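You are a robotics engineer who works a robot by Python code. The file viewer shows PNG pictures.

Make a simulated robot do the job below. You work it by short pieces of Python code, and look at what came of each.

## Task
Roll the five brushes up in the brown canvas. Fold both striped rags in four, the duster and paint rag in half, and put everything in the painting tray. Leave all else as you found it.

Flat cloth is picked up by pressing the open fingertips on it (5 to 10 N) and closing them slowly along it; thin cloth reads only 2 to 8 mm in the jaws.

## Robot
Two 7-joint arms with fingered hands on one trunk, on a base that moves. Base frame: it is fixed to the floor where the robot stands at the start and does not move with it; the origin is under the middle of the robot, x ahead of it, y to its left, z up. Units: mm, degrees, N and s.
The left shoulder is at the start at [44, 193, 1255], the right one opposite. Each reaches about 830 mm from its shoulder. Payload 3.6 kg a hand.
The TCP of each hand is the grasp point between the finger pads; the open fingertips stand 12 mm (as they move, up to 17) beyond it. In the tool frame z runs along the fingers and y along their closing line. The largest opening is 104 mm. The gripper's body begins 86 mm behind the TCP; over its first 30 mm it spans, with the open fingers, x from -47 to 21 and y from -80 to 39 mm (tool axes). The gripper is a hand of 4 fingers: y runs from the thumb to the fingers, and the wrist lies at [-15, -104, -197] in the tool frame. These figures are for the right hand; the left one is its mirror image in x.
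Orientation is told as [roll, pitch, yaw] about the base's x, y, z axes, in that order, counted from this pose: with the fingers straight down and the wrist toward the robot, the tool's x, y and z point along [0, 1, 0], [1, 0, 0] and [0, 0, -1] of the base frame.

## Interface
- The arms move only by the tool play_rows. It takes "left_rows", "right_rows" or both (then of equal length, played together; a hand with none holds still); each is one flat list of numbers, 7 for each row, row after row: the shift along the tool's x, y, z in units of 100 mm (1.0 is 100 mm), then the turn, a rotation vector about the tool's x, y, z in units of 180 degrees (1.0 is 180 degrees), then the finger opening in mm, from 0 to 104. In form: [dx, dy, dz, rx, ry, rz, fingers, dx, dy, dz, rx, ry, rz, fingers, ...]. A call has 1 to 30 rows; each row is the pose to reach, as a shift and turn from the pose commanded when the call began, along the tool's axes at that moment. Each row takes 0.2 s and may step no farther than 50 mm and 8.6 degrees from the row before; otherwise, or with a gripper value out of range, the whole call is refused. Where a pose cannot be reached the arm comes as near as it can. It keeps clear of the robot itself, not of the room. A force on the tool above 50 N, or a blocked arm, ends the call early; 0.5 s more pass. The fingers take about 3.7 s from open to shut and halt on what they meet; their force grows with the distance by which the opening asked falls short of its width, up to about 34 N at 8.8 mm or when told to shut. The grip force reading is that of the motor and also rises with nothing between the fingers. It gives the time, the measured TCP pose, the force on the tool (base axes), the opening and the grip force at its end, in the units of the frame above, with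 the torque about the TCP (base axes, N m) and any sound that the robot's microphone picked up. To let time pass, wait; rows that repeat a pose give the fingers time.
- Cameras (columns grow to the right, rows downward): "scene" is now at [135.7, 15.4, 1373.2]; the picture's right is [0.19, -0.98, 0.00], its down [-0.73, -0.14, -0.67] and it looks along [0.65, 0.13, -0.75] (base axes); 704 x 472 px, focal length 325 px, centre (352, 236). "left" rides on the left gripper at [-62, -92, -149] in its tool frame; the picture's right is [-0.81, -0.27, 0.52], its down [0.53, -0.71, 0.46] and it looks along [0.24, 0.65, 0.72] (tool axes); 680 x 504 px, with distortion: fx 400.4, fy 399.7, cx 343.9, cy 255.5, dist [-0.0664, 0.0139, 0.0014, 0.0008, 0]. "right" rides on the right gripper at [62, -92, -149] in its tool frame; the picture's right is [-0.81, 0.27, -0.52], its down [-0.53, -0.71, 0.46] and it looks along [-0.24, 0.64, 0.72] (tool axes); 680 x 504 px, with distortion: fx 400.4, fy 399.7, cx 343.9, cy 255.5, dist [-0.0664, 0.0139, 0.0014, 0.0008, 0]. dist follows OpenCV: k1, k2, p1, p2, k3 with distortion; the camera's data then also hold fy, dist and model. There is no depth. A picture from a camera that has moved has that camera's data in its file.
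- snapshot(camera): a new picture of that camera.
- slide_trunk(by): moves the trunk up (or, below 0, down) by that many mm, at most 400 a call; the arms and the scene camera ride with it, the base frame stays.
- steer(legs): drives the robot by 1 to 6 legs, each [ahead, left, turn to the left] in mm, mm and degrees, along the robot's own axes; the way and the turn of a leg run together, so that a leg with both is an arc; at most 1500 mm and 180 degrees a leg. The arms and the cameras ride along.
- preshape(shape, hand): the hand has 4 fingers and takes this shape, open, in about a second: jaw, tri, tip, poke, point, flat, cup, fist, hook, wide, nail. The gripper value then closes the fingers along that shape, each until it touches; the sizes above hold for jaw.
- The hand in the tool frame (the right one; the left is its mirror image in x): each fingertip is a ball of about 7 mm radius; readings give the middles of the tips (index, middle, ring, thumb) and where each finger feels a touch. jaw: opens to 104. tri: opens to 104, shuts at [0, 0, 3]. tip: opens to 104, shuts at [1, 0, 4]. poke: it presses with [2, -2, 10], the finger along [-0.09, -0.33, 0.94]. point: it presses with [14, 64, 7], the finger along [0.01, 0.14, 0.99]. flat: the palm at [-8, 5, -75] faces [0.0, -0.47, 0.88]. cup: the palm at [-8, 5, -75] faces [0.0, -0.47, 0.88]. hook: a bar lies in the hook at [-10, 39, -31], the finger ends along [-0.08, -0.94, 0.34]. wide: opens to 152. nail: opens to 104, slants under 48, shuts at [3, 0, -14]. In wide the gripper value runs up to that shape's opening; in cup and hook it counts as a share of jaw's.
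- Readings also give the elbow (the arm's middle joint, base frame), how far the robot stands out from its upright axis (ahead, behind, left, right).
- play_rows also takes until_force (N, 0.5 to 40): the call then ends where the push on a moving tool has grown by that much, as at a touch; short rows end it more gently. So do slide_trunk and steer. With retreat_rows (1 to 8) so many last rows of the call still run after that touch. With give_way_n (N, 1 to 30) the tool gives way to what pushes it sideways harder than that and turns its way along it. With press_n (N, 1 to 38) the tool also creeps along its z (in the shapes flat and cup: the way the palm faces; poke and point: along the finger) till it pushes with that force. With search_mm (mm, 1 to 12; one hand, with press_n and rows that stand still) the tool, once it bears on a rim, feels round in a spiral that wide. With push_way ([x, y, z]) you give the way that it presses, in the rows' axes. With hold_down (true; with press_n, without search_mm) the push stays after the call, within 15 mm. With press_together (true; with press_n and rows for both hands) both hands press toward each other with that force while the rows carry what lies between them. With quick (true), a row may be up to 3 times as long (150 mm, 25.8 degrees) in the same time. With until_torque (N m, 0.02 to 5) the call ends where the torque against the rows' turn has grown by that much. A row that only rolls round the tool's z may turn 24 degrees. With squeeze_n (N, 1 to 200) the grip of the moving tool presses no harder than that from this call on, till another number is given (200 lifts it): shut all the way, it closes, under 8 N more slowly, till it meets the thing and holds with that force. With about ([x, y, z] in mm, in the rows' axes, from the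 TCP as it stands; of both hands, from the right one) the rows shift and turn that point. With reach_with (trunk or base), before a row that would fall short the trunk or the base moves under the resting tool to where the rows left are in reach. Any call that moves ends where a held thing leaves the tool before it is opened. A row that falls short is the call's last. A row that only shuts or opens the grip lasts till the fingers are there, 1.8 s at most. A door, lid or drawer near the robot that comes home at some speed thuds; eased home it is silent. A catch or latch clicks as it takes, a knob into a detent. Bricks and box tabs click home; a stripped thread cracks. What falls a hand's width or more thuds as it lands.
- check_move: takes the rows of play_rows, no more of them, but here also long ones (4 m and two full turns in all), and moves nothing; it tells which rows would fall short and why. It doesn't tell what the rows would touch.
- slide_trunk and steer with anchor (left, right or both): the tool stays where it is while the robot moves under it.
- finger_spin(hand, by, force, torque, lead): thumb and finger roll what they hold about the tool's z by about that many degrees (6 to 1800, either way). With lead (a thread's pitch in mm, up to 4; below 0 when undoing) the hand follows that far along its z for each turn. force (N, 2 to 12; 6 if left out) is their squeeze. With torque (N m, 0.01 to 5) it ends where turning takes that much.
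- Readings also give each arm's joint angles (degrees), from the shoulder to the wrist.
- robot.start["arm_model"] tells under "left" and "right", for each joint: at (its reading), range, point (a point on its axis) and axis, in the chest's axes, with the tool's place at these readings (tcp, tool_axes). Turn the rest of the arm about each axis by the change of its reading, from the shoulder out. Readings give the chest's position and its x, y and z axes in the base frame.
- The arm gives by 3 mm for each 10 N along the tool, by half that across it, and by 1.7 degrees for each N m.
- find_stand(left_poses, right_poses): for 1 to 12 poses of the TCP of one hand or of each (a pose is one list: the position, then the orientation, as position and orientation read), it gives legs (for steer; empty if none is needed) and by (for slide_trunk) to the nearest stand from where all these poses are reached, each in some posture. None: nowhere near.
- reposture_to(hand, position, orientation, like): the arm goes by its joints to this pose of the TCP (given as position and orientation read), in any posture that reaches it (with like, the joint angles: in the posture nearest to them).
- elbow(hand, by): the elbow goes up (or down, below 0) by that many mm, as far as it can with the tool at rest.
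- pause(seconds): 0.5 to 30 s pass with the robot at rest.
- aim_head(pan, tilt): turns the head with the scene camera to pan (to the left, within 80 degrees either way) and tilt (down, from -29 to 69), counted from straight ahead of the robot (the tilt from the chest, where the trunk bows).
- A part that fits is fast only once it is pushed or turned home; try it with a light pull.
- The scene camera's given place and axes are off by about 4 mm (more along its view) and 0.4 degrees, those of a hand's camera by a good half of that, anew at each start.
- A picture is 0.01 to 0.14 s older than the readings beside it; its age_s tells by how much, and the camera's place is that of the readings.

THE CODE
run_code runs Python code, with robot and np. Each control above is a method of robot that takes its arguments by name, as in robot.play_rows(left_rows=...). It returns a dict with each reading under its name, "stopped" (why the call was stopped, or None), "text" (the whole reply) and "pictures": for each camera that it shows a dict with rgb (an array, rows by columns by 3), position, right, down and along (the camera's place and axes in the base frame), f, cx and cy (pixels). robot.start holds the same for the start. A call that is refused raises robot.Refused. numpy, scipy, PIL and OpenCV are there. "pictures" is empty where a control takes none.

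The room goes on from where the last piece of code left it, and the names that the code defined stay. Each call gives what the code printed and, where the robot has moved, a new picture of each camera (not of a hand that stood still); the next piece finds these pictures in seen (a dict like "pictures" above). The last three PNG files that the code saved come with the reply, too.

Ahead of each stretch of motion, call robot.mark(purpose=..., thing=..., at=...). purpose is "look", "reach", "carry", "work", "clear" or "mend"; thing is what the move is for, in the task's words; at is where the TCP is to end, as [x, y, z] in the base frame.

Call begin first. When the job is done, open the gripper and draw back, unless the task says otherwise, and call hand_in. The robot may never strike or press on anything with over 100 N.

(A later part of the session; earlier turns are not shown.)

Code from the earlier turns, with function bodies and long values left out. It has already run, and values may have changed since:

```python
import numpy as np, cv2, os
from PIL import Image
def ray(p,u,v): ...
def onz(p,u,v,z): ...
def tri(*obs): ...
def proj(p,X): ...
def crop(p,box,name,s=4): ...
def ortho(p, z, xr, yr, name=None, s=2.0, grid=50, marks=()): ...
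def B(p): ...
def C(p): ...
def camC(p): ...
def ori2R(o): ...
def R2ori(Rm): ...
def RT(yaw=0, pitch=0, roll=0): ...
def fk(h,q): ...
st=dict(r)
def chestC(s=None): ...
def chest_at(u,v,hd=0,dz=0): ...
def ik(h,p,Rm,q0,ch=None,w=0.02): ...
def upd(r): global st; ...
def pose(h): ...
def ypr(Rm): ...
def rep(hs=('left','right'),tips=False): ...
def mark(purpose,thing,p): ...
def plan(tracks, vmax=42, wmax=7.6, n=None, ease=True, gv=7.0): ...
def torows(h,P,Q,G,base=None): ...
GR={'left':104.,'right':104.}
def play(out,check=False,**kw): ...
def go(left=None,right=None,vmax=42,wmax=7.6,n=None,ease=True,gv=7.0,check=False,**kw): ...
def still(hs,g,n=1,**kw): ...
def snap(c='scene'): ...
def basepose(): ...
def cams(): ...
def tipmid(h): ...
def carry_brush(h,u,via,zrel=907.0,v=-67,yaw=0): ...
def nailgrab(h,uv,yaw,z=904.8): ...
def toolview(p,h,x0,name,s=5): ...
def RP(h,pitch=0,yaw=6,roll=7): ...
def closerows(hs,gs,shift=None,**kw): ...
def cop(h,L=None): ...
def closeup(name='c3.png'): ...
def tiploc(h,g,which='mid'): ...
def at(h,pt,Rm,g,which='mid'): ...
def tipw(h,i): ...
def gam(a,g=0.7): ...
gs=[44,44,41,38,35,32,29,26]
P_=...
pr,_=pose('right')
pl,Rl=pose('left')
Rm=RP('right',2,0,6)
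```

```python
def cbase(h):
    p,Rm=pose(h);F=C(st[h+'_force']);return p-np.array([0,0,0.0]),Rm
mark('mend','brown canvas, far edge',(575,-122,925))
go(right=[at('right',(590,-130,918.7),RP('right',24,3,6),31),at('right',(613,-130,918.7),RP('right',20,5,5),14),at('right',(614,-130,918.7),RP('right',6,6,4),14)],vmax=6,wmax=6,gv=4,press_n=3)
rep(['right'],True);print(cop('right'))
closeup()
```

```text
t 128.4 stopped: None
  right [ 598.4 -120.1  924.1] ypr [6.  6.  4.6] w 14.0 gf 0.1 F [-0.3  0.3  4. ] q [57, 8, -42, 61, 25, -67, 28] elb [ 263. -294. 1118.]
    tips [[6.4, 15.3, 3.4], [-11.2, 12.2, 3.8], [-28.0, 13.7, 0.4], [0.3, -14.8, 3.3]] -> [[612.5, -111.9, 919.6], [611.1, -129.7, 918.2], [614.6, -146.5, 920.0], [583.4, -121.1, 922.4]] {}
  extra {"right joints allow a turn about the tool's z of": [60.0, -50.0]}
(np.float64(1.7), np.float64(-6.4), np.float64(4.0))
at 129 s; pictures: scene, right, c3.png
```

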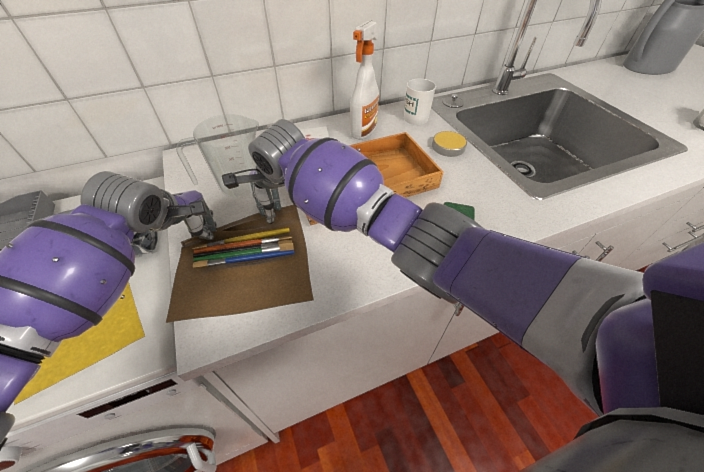

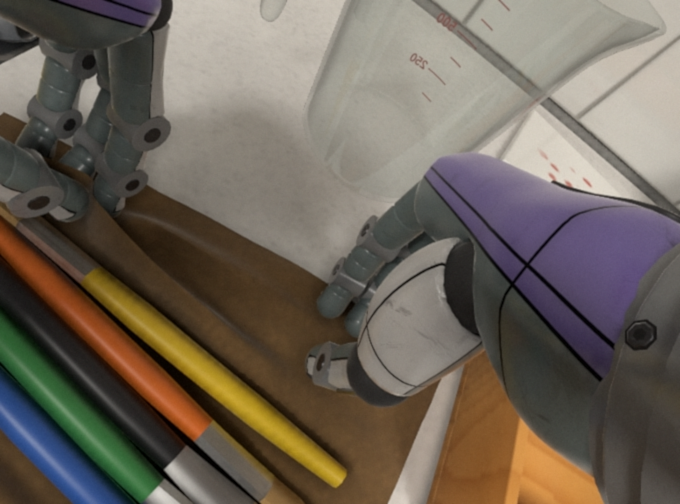

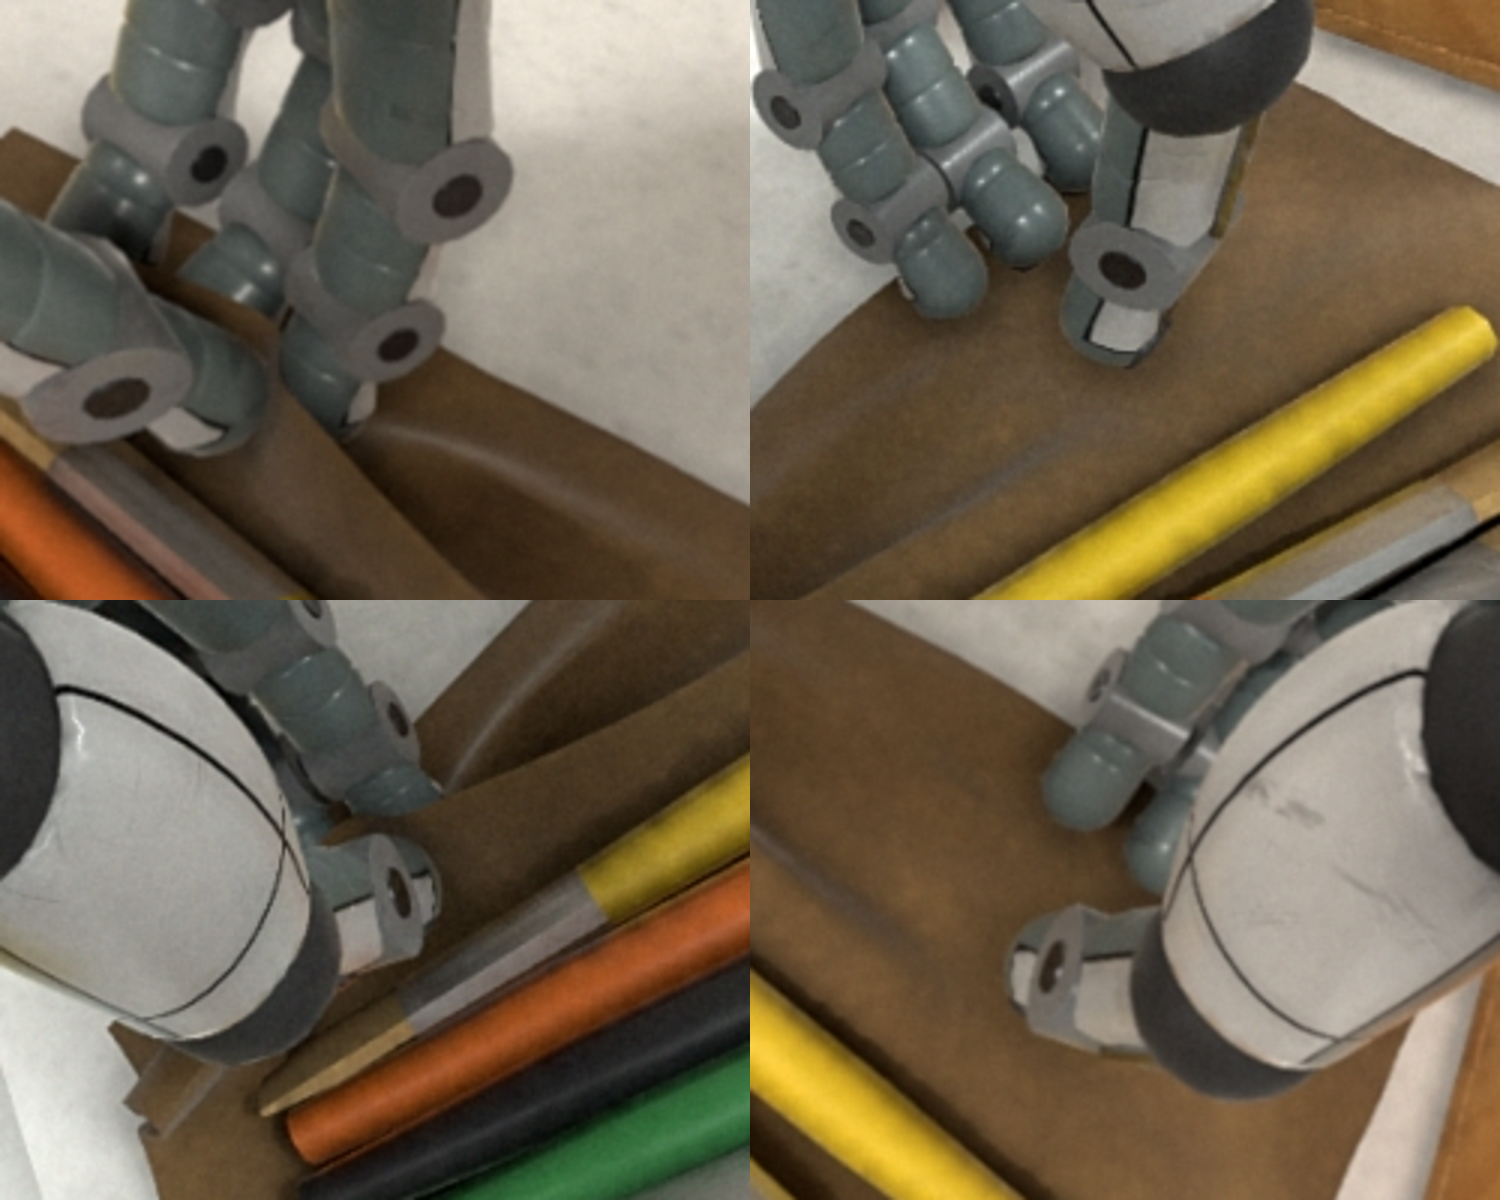

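```python
go(right=[at('right',(612,-130,918.5),RP('right',3,4,4),50)],vmax=6,wmax=6,gv=5,press_n=3)
p,_=pose('right')
go(right=[((p[0]+1,p[1],922.8),RP('right',-1.5,4,3),47)],n=3,ease=False,press_n=8)
still('right',None,2,press_n=8)
rep(['right'],True);print(cop('right'))
closeup()
```

```text
t 136.2 stopped: None
  right [ 580.6 -121.1  923.3] ypr [ 4.1 -1.3  3.2] w 46.5 gf 0.1 F [ 0.4 -0.5  7.7] q [50, 12, -43, 75, 16, -67, 36] elb [ 234. -315. 1089.]
    tips [[6.0, 29.6, 3.7], [-11.3, 30.9, 4.4], [-27.2, 30.3, -0.3], [0.3, -31.9, 3.5]] -> [[609.7, -112.8, 920.6], [612.3, -129.9, 919.0], [612.7, -146.1, 922.8], [548.8, -122.9, 919.1]] {}
  extra {'left_mean force': [0.13, -0.09, 0.31], 'right_mean force': [0.25, -0.45, 9.08], "right joints allow a turn about the tool's z of": [50.0, -80.0]}
(np.float64(-37.5), np.float64(0.3), np.float64(7.7))
at 137 s; pictures: scene, right, c3.png
```

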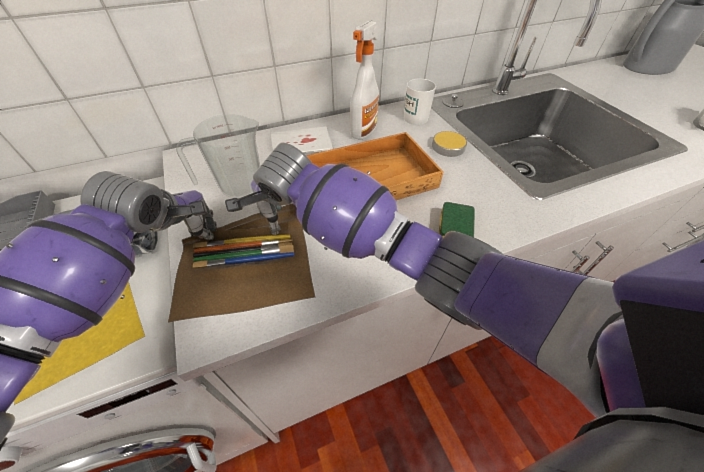

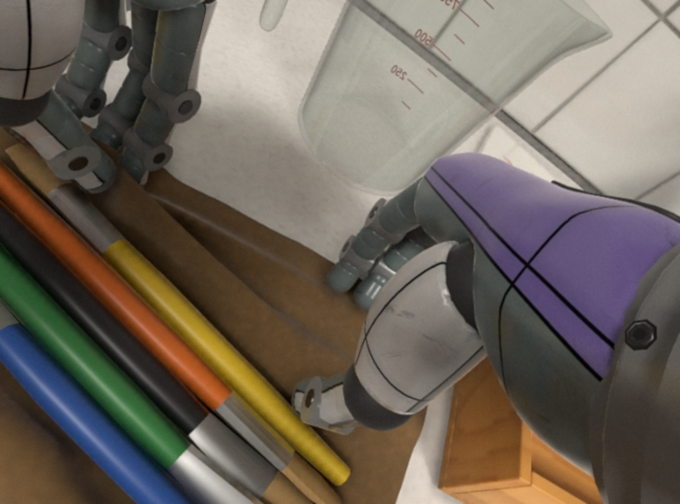

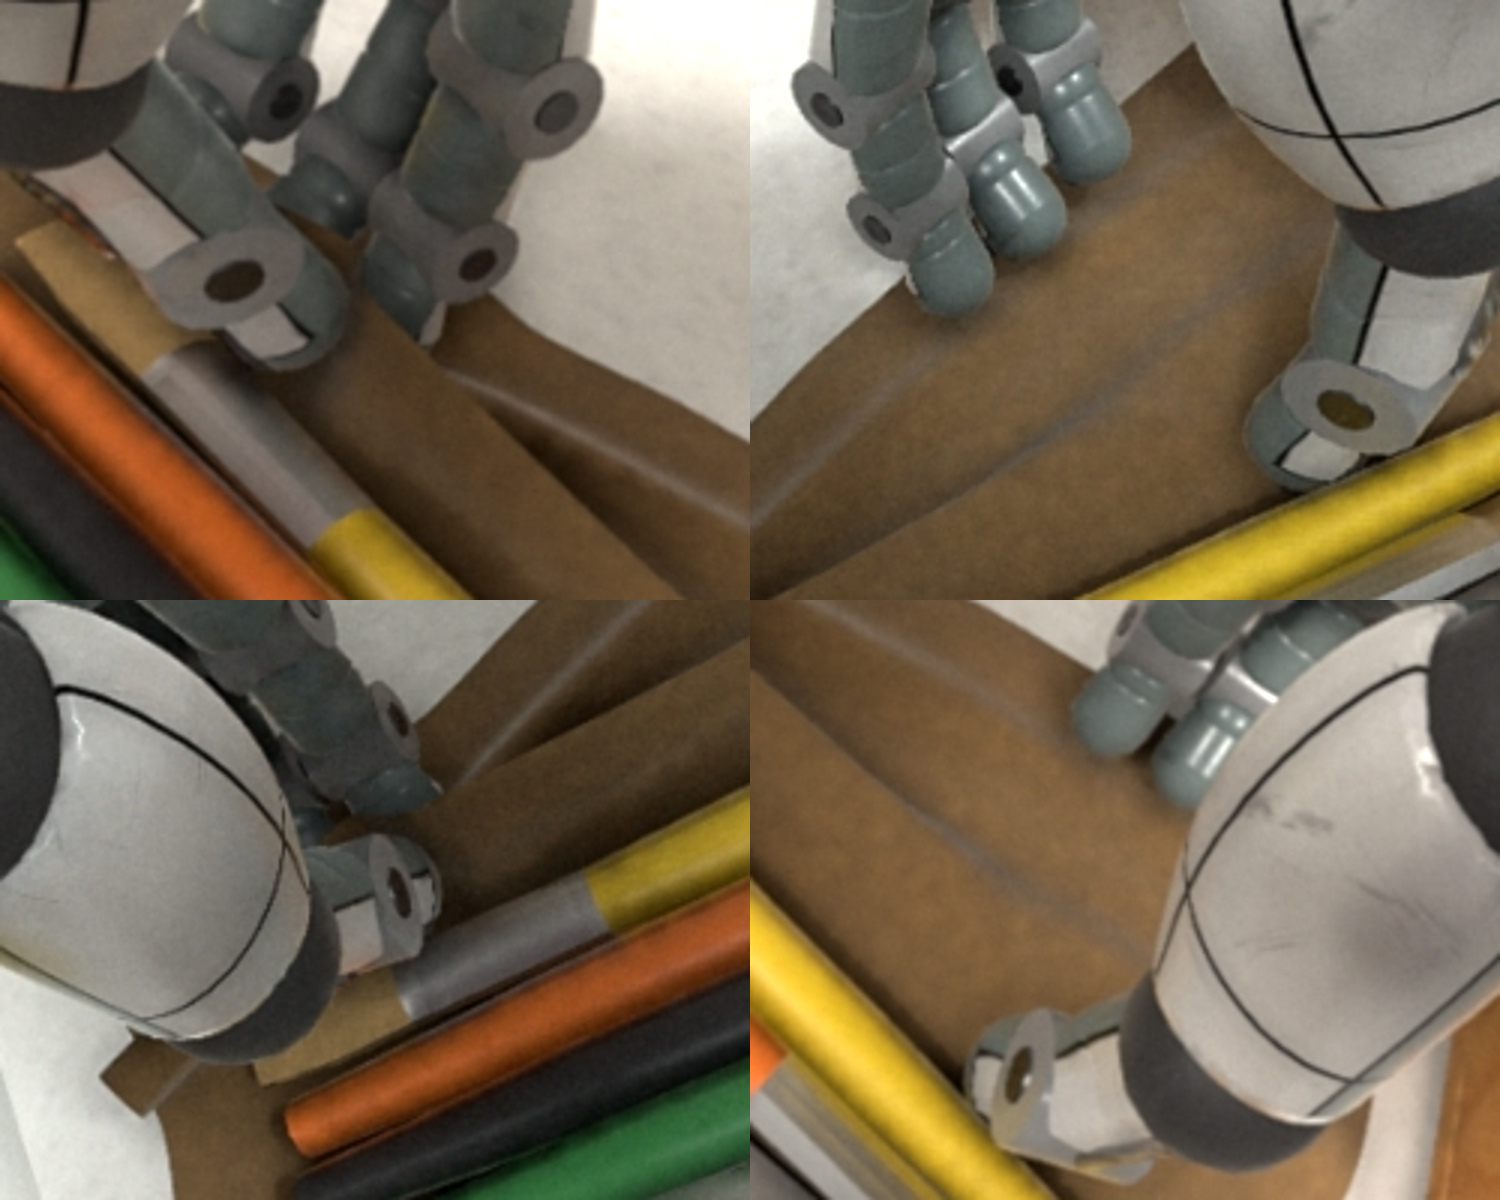

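```python
mark('work','brown canvas, far edge',(581,-121,922))
closerows(['right'],[43,39,35,31,27],press_n=8)
rep(['right'],True);print(cop('right'))
closeup()
```

```text
t 140.5 stopped: None
  right [ 582.  -121.1  921.1] ypr [ 4.1 -2.2  3.2] w 15.4 gf 1.2 F [ 1.5 -1.3 10.7] q [49, 12, -43, 75, 15, -66, 36] elb [ 233. -315. 1088.]
    tips [[6.3, 11.8, 3.2], [-11.5, 12.7, 2.3], [-27.5, 11.3, 0.0], [1.4, -7.2, 1.0]] -> [[593.4, -113.8, 918.7], [595.6, -131.5, 918.7], [595.3, -147.7, 920.0], [574.8, -120.2, 919.9]] {}
  extra {'left_mean force': [-0.01, -0.05, 0.34], 'right_mean force': [1.18, -0.09, 7.36], "right joints allow a turn about the tool's z of": [40.0, -80.0]}
(np.float64(1.4), np.float64(1.4), np.float64(10.7))
at 141 s; pictures: scene, right, c3.png
```

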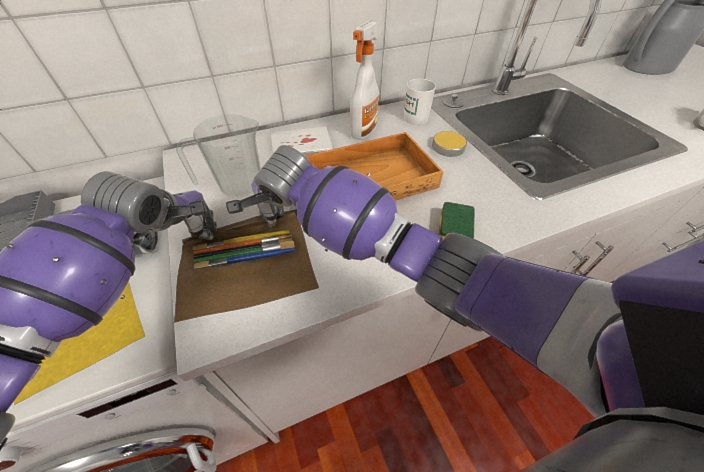

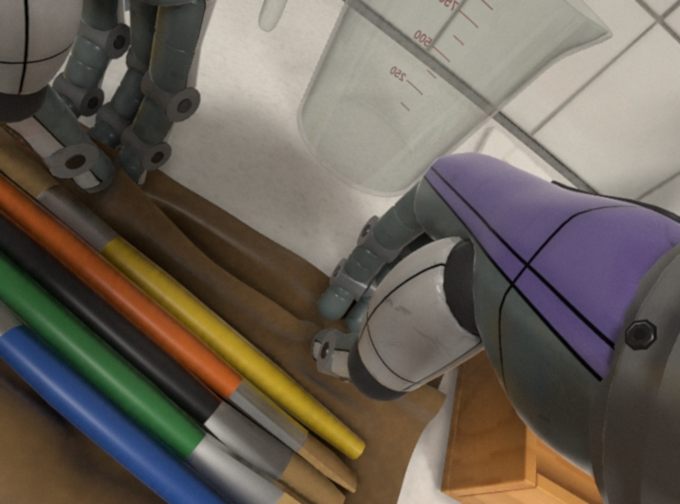

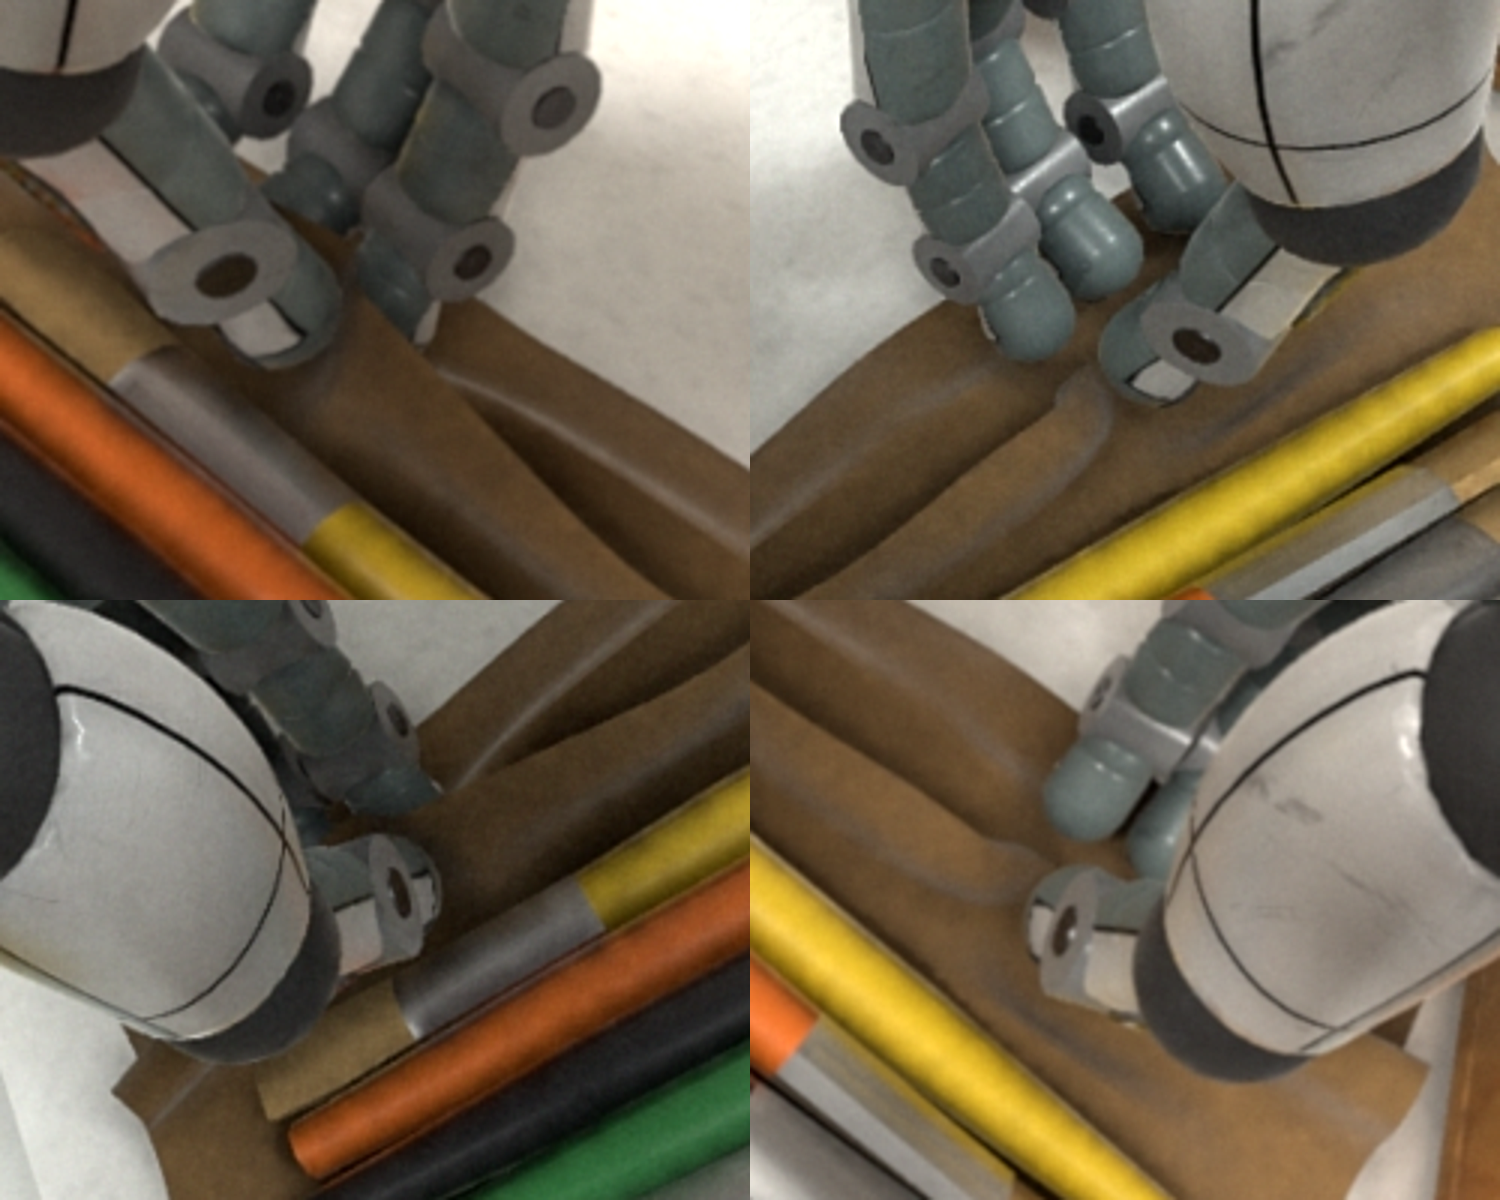

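```python
def cpose(h):
    p,Rm=pose(h);F=C(st[h+'_force']);return p-np.array([0,0,0.6*max(F[2],0) if F[2]>1.5 else 0]),Rm
_pose=pose
def play(out,check=False,**kw):
    N=len(next(iter(out.values()))[0]);k=int(np.ceil(N/30));m=int(np.ceil(N/k))
    base={h:(pose(h) if 'press_n' in kw else cpose(h)) for h in out}
    for i in range(0,N,m):
        a={h+'_rows':torows(h,P[i:i+m],Q[i:i+m],G[i:i+m],base[h]) for h,(P,Q,G) in out.items()}
        if check:
            r=robot.check_move(**a);print(N,'rows;',r['text'][:500]);return r
        r=upd(robot.play_rows(**a,**kw))
        for h,(P,Q,G) in out.items():
            j=min(i+m,N)-1;GR[h]=float(G[j]);base[h]=(P[j],Q[j])
        if r['stopped']: print('STOPPED',r['stopped']);break
    return r
mark('mend','brown canvas, far edge',(578,-118,940))
p,_=pose('right')
go(right=[(p+[0,0,9],RP('right',3,2,5),27),((579,-118,940),RP('right',4,2,6),30)],vmax=8)
rep(['right'],True)
ortho(snap('right'),918,(490,650),(-220,90),'o1.png',s=4,grid=20)
ortho(snap('left'),918,(490,650),(-220,90),'o2.png',s=4,grid=20)
```

```text
t 142.3 stopped: None
  right [ 578.8 -118.2  941.6] ypr [1.9 4.5 6. ] w 30.1 gf 0.0 F [ 0.2 -0.3 -0.2] q [53, 10, -40, 73, 21, -73, 36] elb [ 247. -307. 1101.]
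    tips [[6.2, 22.5, 5.0], [-10.9, 23.0, 3.5], [-28.7, 22.4, 0.5], [0.3, -22.5, 2.5]] -> [[600.6, -110.7, 935.5], [601.7, -127.9, 935.2], [601.8, -145.9, 936.4], [556.1, -118.4, 940.9]] {}
  extra {"right joints allow a turn about the tool's z of": [70.0, -70.0]}
at 143 s; pictures: scene, right, o1.png, o2.png
```

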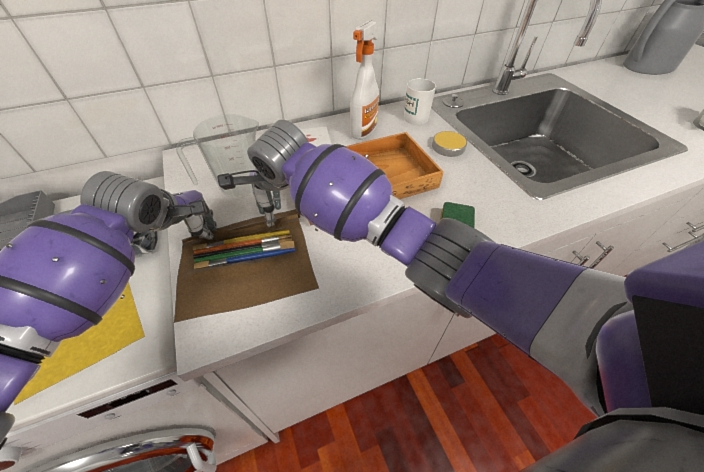

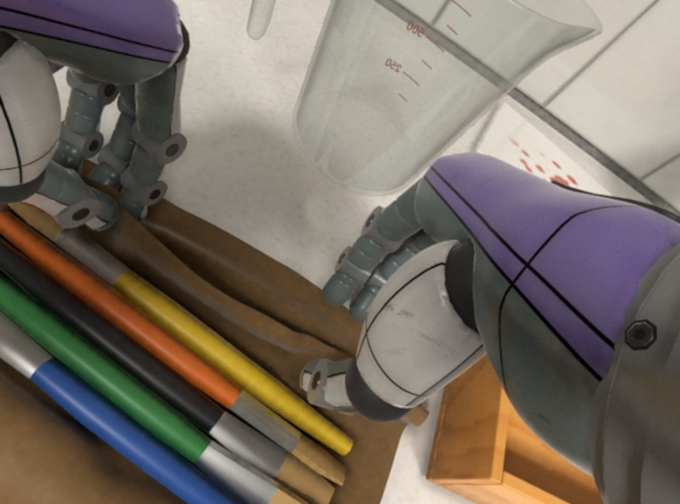

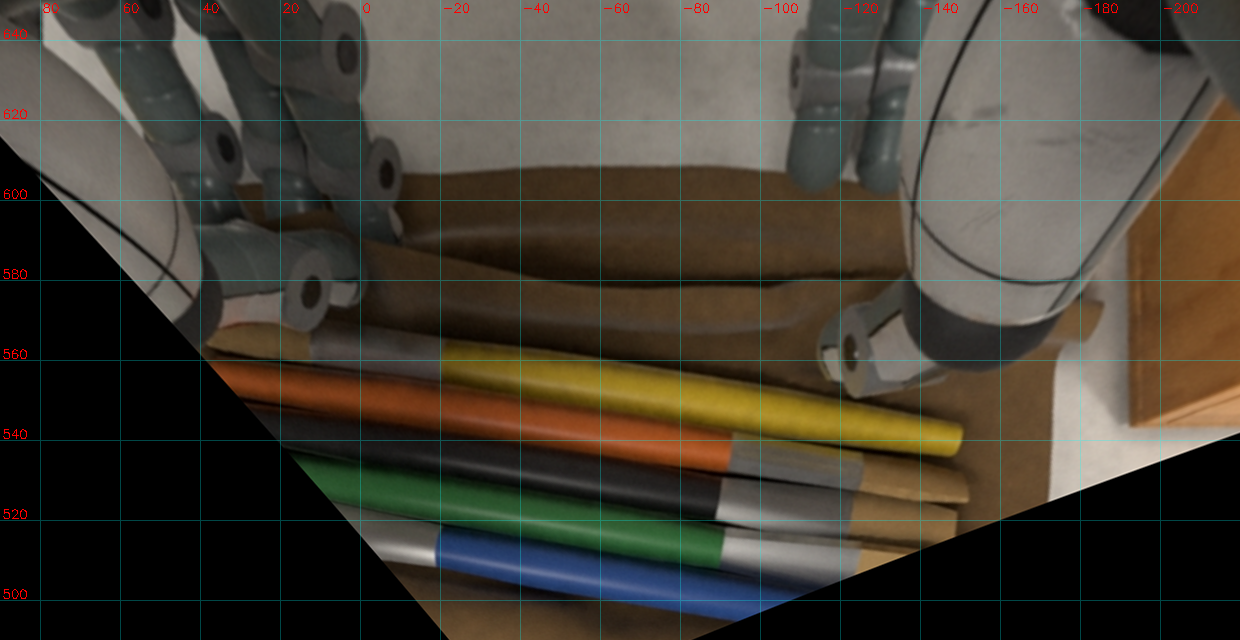

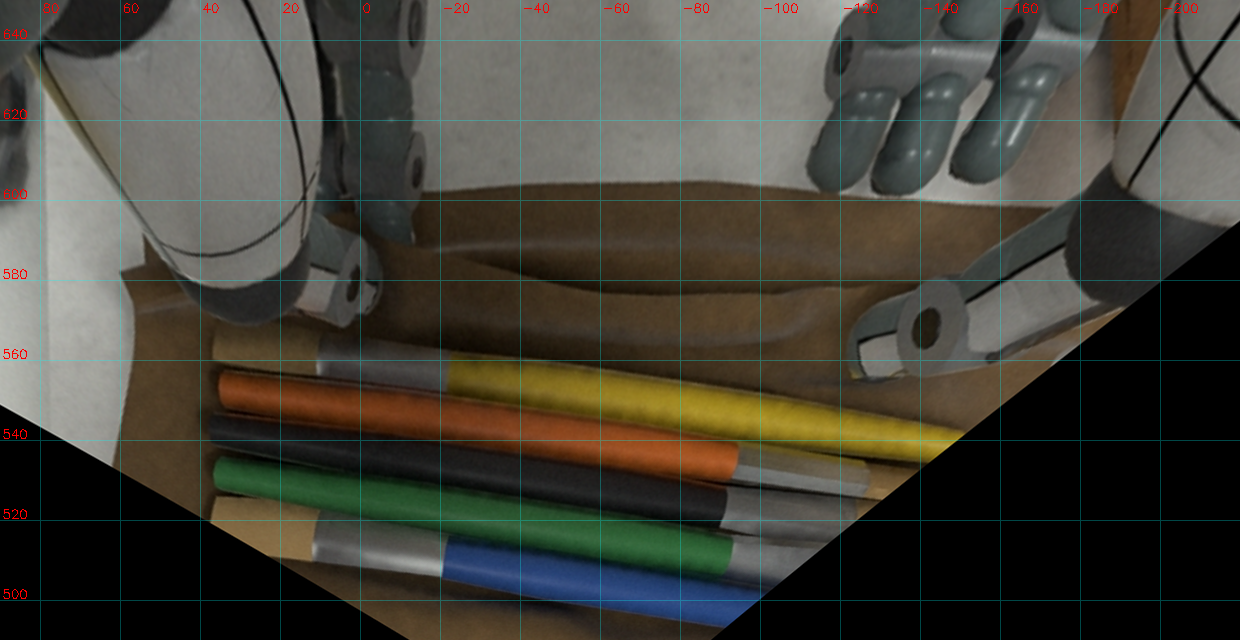

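```python
mark('reach','brown canvas, far edge',(579,-121,923))
Rm=RP('right',0,2,4)
go(right=[at('right',(560,-122,930),Rm,25,'thumb'),at('right',(560,-122,920.4),Rm,25,'thumb')],vmax=6,wmax=4)
rep(['right'],True);print(cop('right'))
closeup('c2.png')
closerows(['right'],[21,17,13,9,5,0,0],shift=(-3,0,0))
rep(['right'],True)
closeup()
```

```text
t 144.7 stopped: None
  right [ 579.6 -122.2  923. ] ypr [ 1.8 -0.1  3.9] w 25.2 gf 0.1 F [ 0.  -0.2  1. ] q [50, 11, -42, 75, 15, -68, 38] elb [ 235. -311. 1089.]
    tips [[5.5, 18.7, 3.6], [-10.5, 19.9, 3.4], [-28.3, 20.2, 0.1], [0.2, -20.0, 3.8]] -> [[598.1, -115.9, 919.8], [599.8, -131.8, 918.9], [600.7, -149.8, 921.0], [559.6, -122.4, 919.2]] {}
  extra {"right joints allow a turn about the tool's z of": [60.0, -80.0]}
(np.float64(15.2), np.float64(18.4), np.float64(1.0))
t 148.8 stopped: None
  right [ 576.2 -122.1  923.8] ypr [1.8 0.  3.9] w 0.7 gf 20.2 F [ 0.2 -0.3 -0.1] q [49, 12, -42, 76, 15, -69, 38] elb [ 233. -313. 1087.]
    tips [[4.7, 9.0, 4.1], [-11.0, 4.3, 2.2], [-27.6, 1.9, 0.0], [-0.3, 2.8, -1.0]] -> [[585.0, -116.8, 920.0], [580.8, -132.7, 920.9], [578.9, -149.5, 921.9], [579.0, -122.3, 924.8]] {}
  extra {"right joints allow a turn about the tool's z of": [70.0, -80.0]}
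at 149 s; pictures: scene, right, c2.png, c3.png
```

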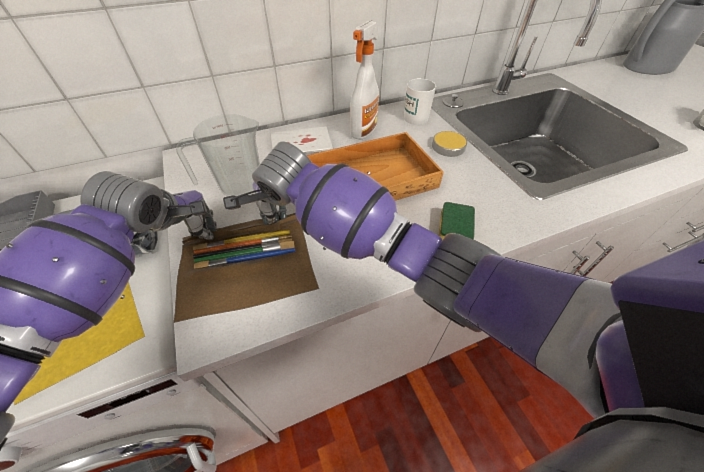

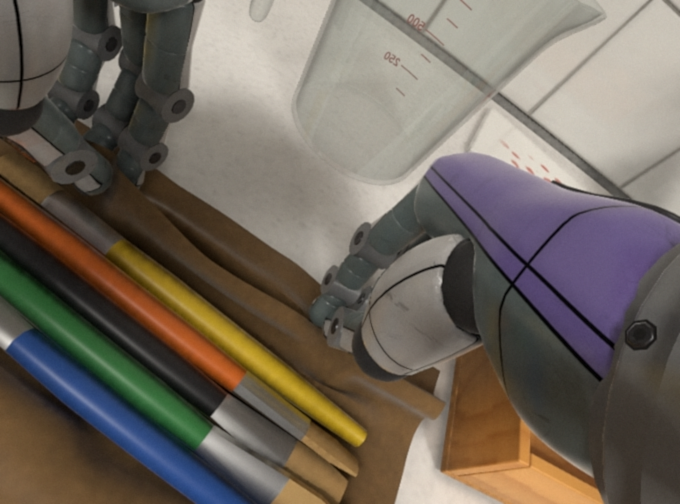

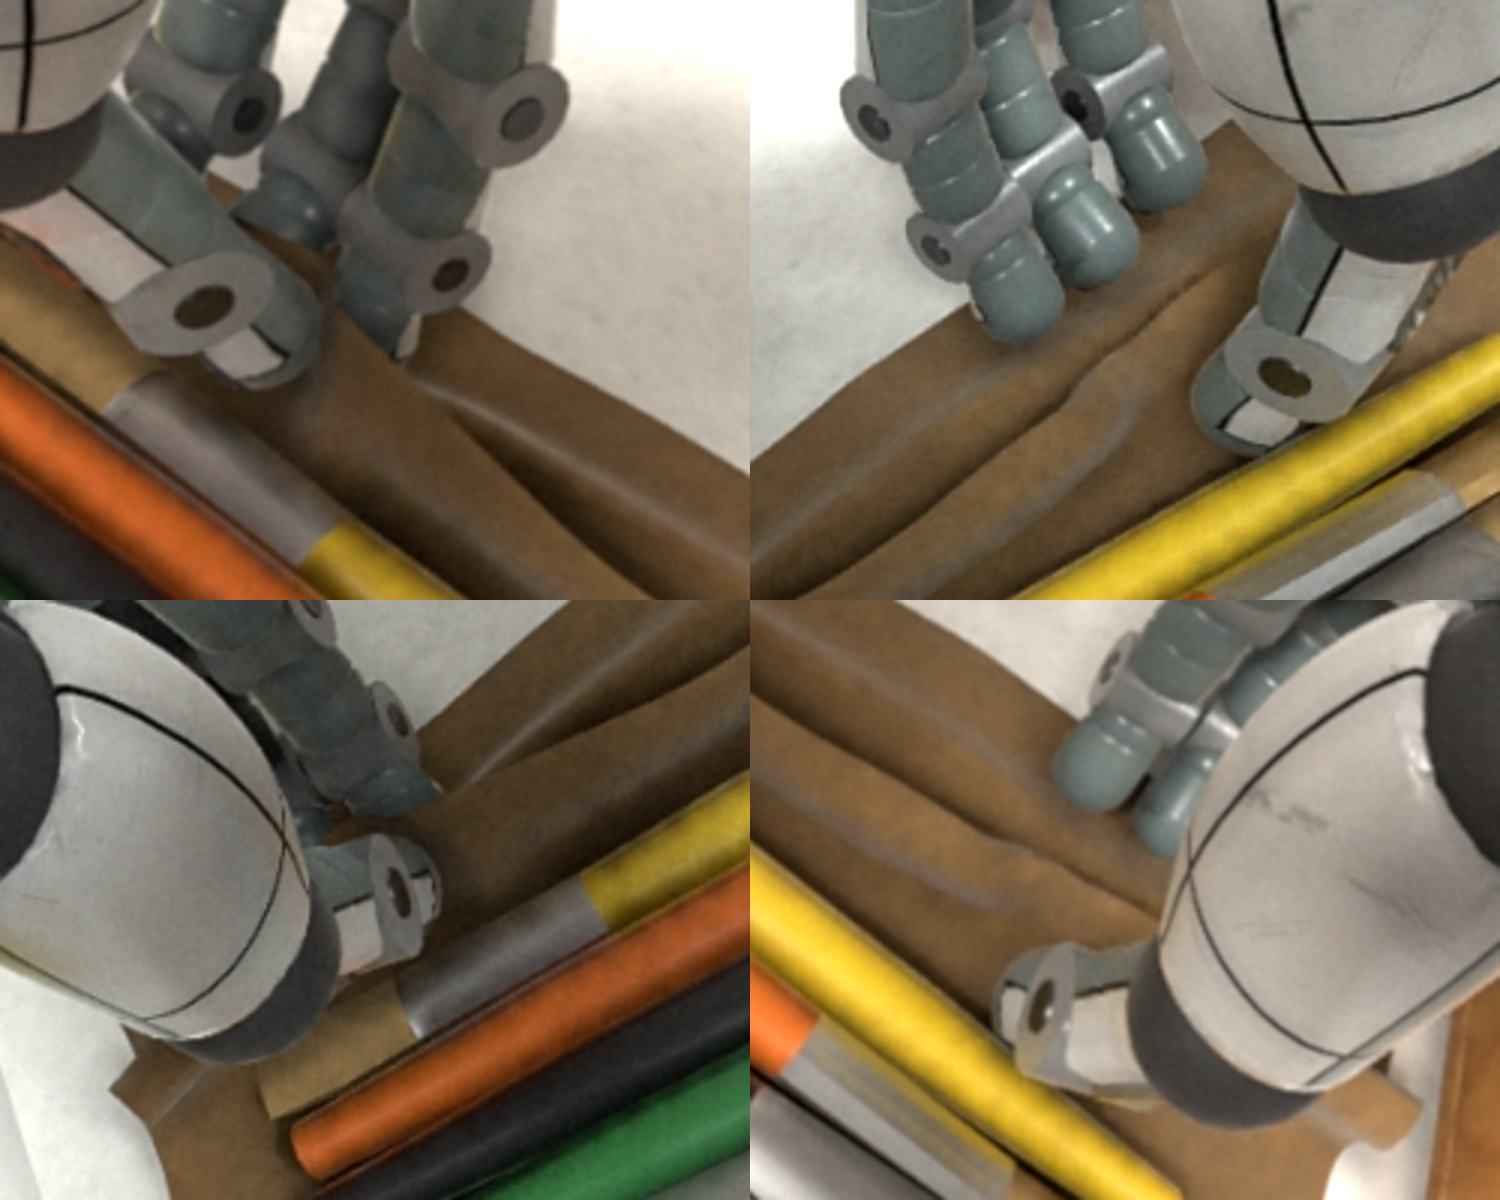

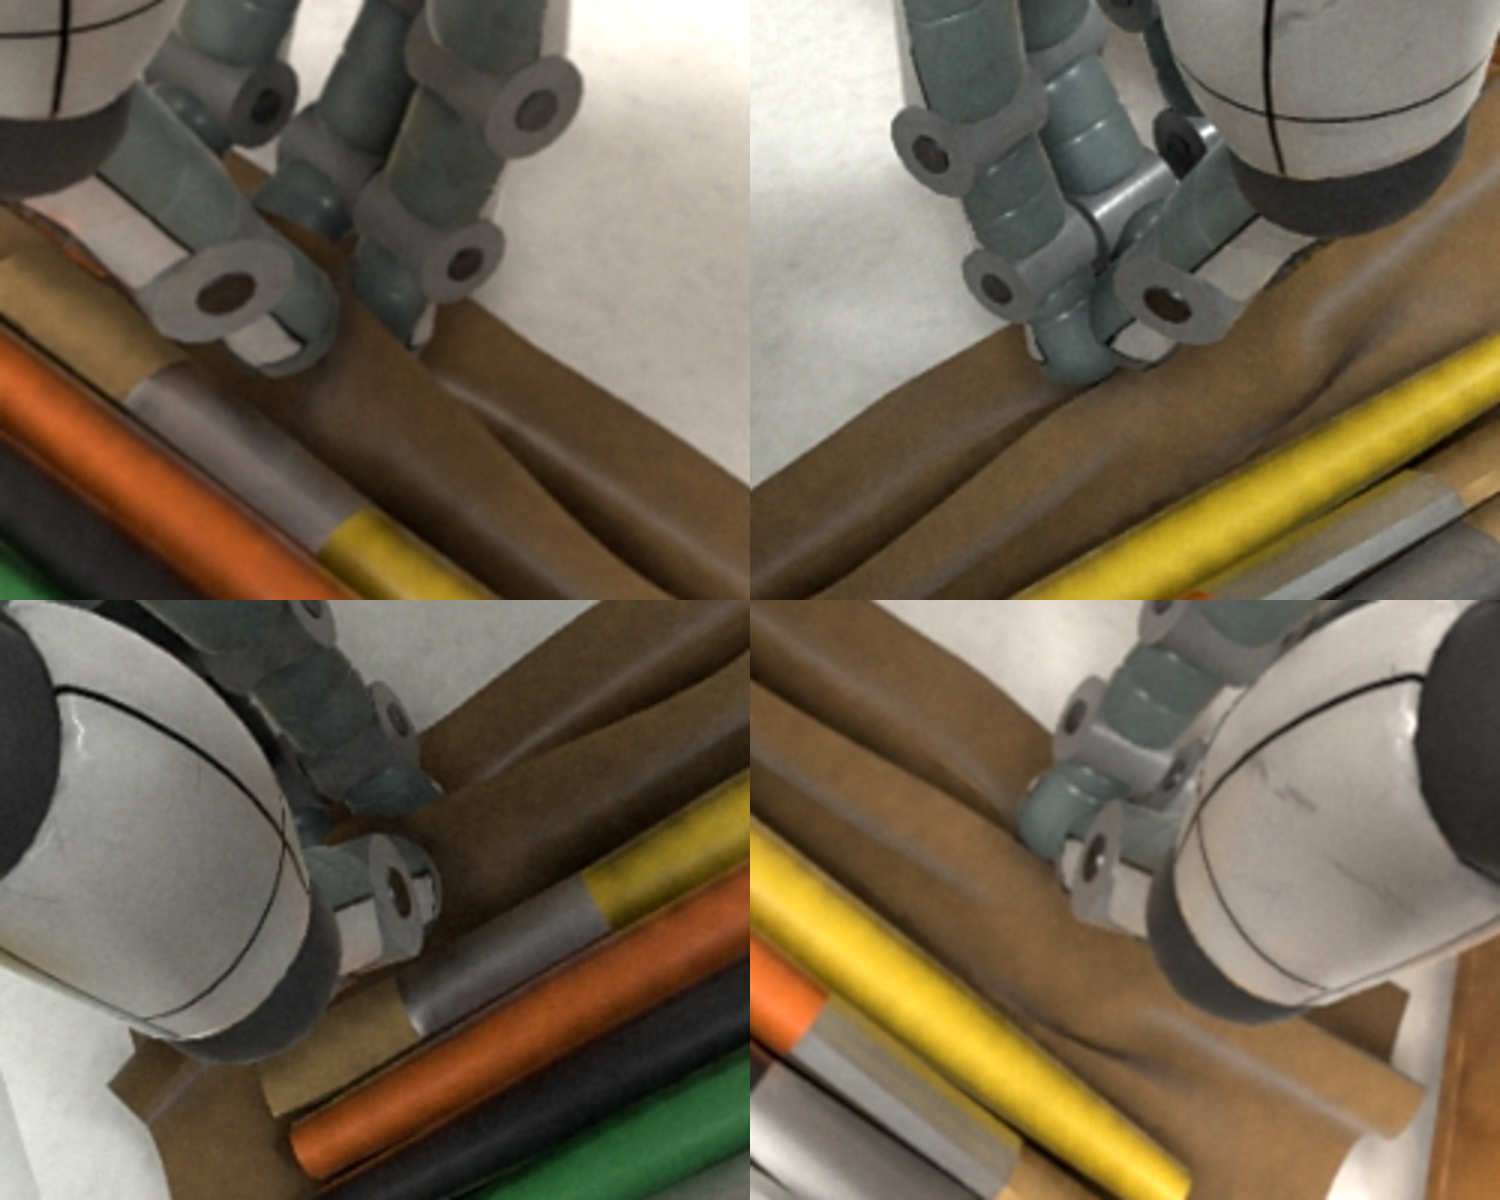

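```python
mark('mend','brown canvas, far edge',(575,-122,944))
p,_=pose('right')
go(right=[(p+[0,0,13],RP('right',3,2,5),10),((576,-120,944),RP('right',4,2,6),28)],vmax=6)
rep(['right'],True)
pr_=snap('right');pl_=snap('left')
Image.fromarray(gam(Image.fromarray(pr_['rgb']).crop((100,160,480,504)).resize((1330,1204),Image.BICUBIC))).save('c1.png')
Image.fromarray(gam(Image.fromarray(pl_['rgb']).crop((300,60,680,404)).resize((1330,1204),Image.BICUBIC),0.6)).save('c2.png')
ortho(pr_,918,(490,650),(-220,90),'o1.png',s=4,grid=20)
```

```text
t 151.1 stopped: None
  right [ 576.2 -120.3  943.8] ypr [2. 4. 6.] w 27.6 gf 0.0 F [ 0.1 -0.   0. ] q [52, 11, -40, 75, 20, -74, 36] elb [ 244. -310. 1098.]
    tips [[5.8, 21.4, 3.2], [-10.5, 20.9, 4.3], [-27.5, 21.2, 0.4], [-0.7, -22.1, 3.3]] -> [[597.1, -113.4, 939.7], [597.0, -129.6, 937.0], [598.1, -146.8, 939.1], [554.0, -121.4, 942.0]] {}
  extra {"right joints allow a turn about the tool's z of": [70.0, -80.0]}
at 151 s; pictures: scene, right, c1.png, c2.png, o1.png
```

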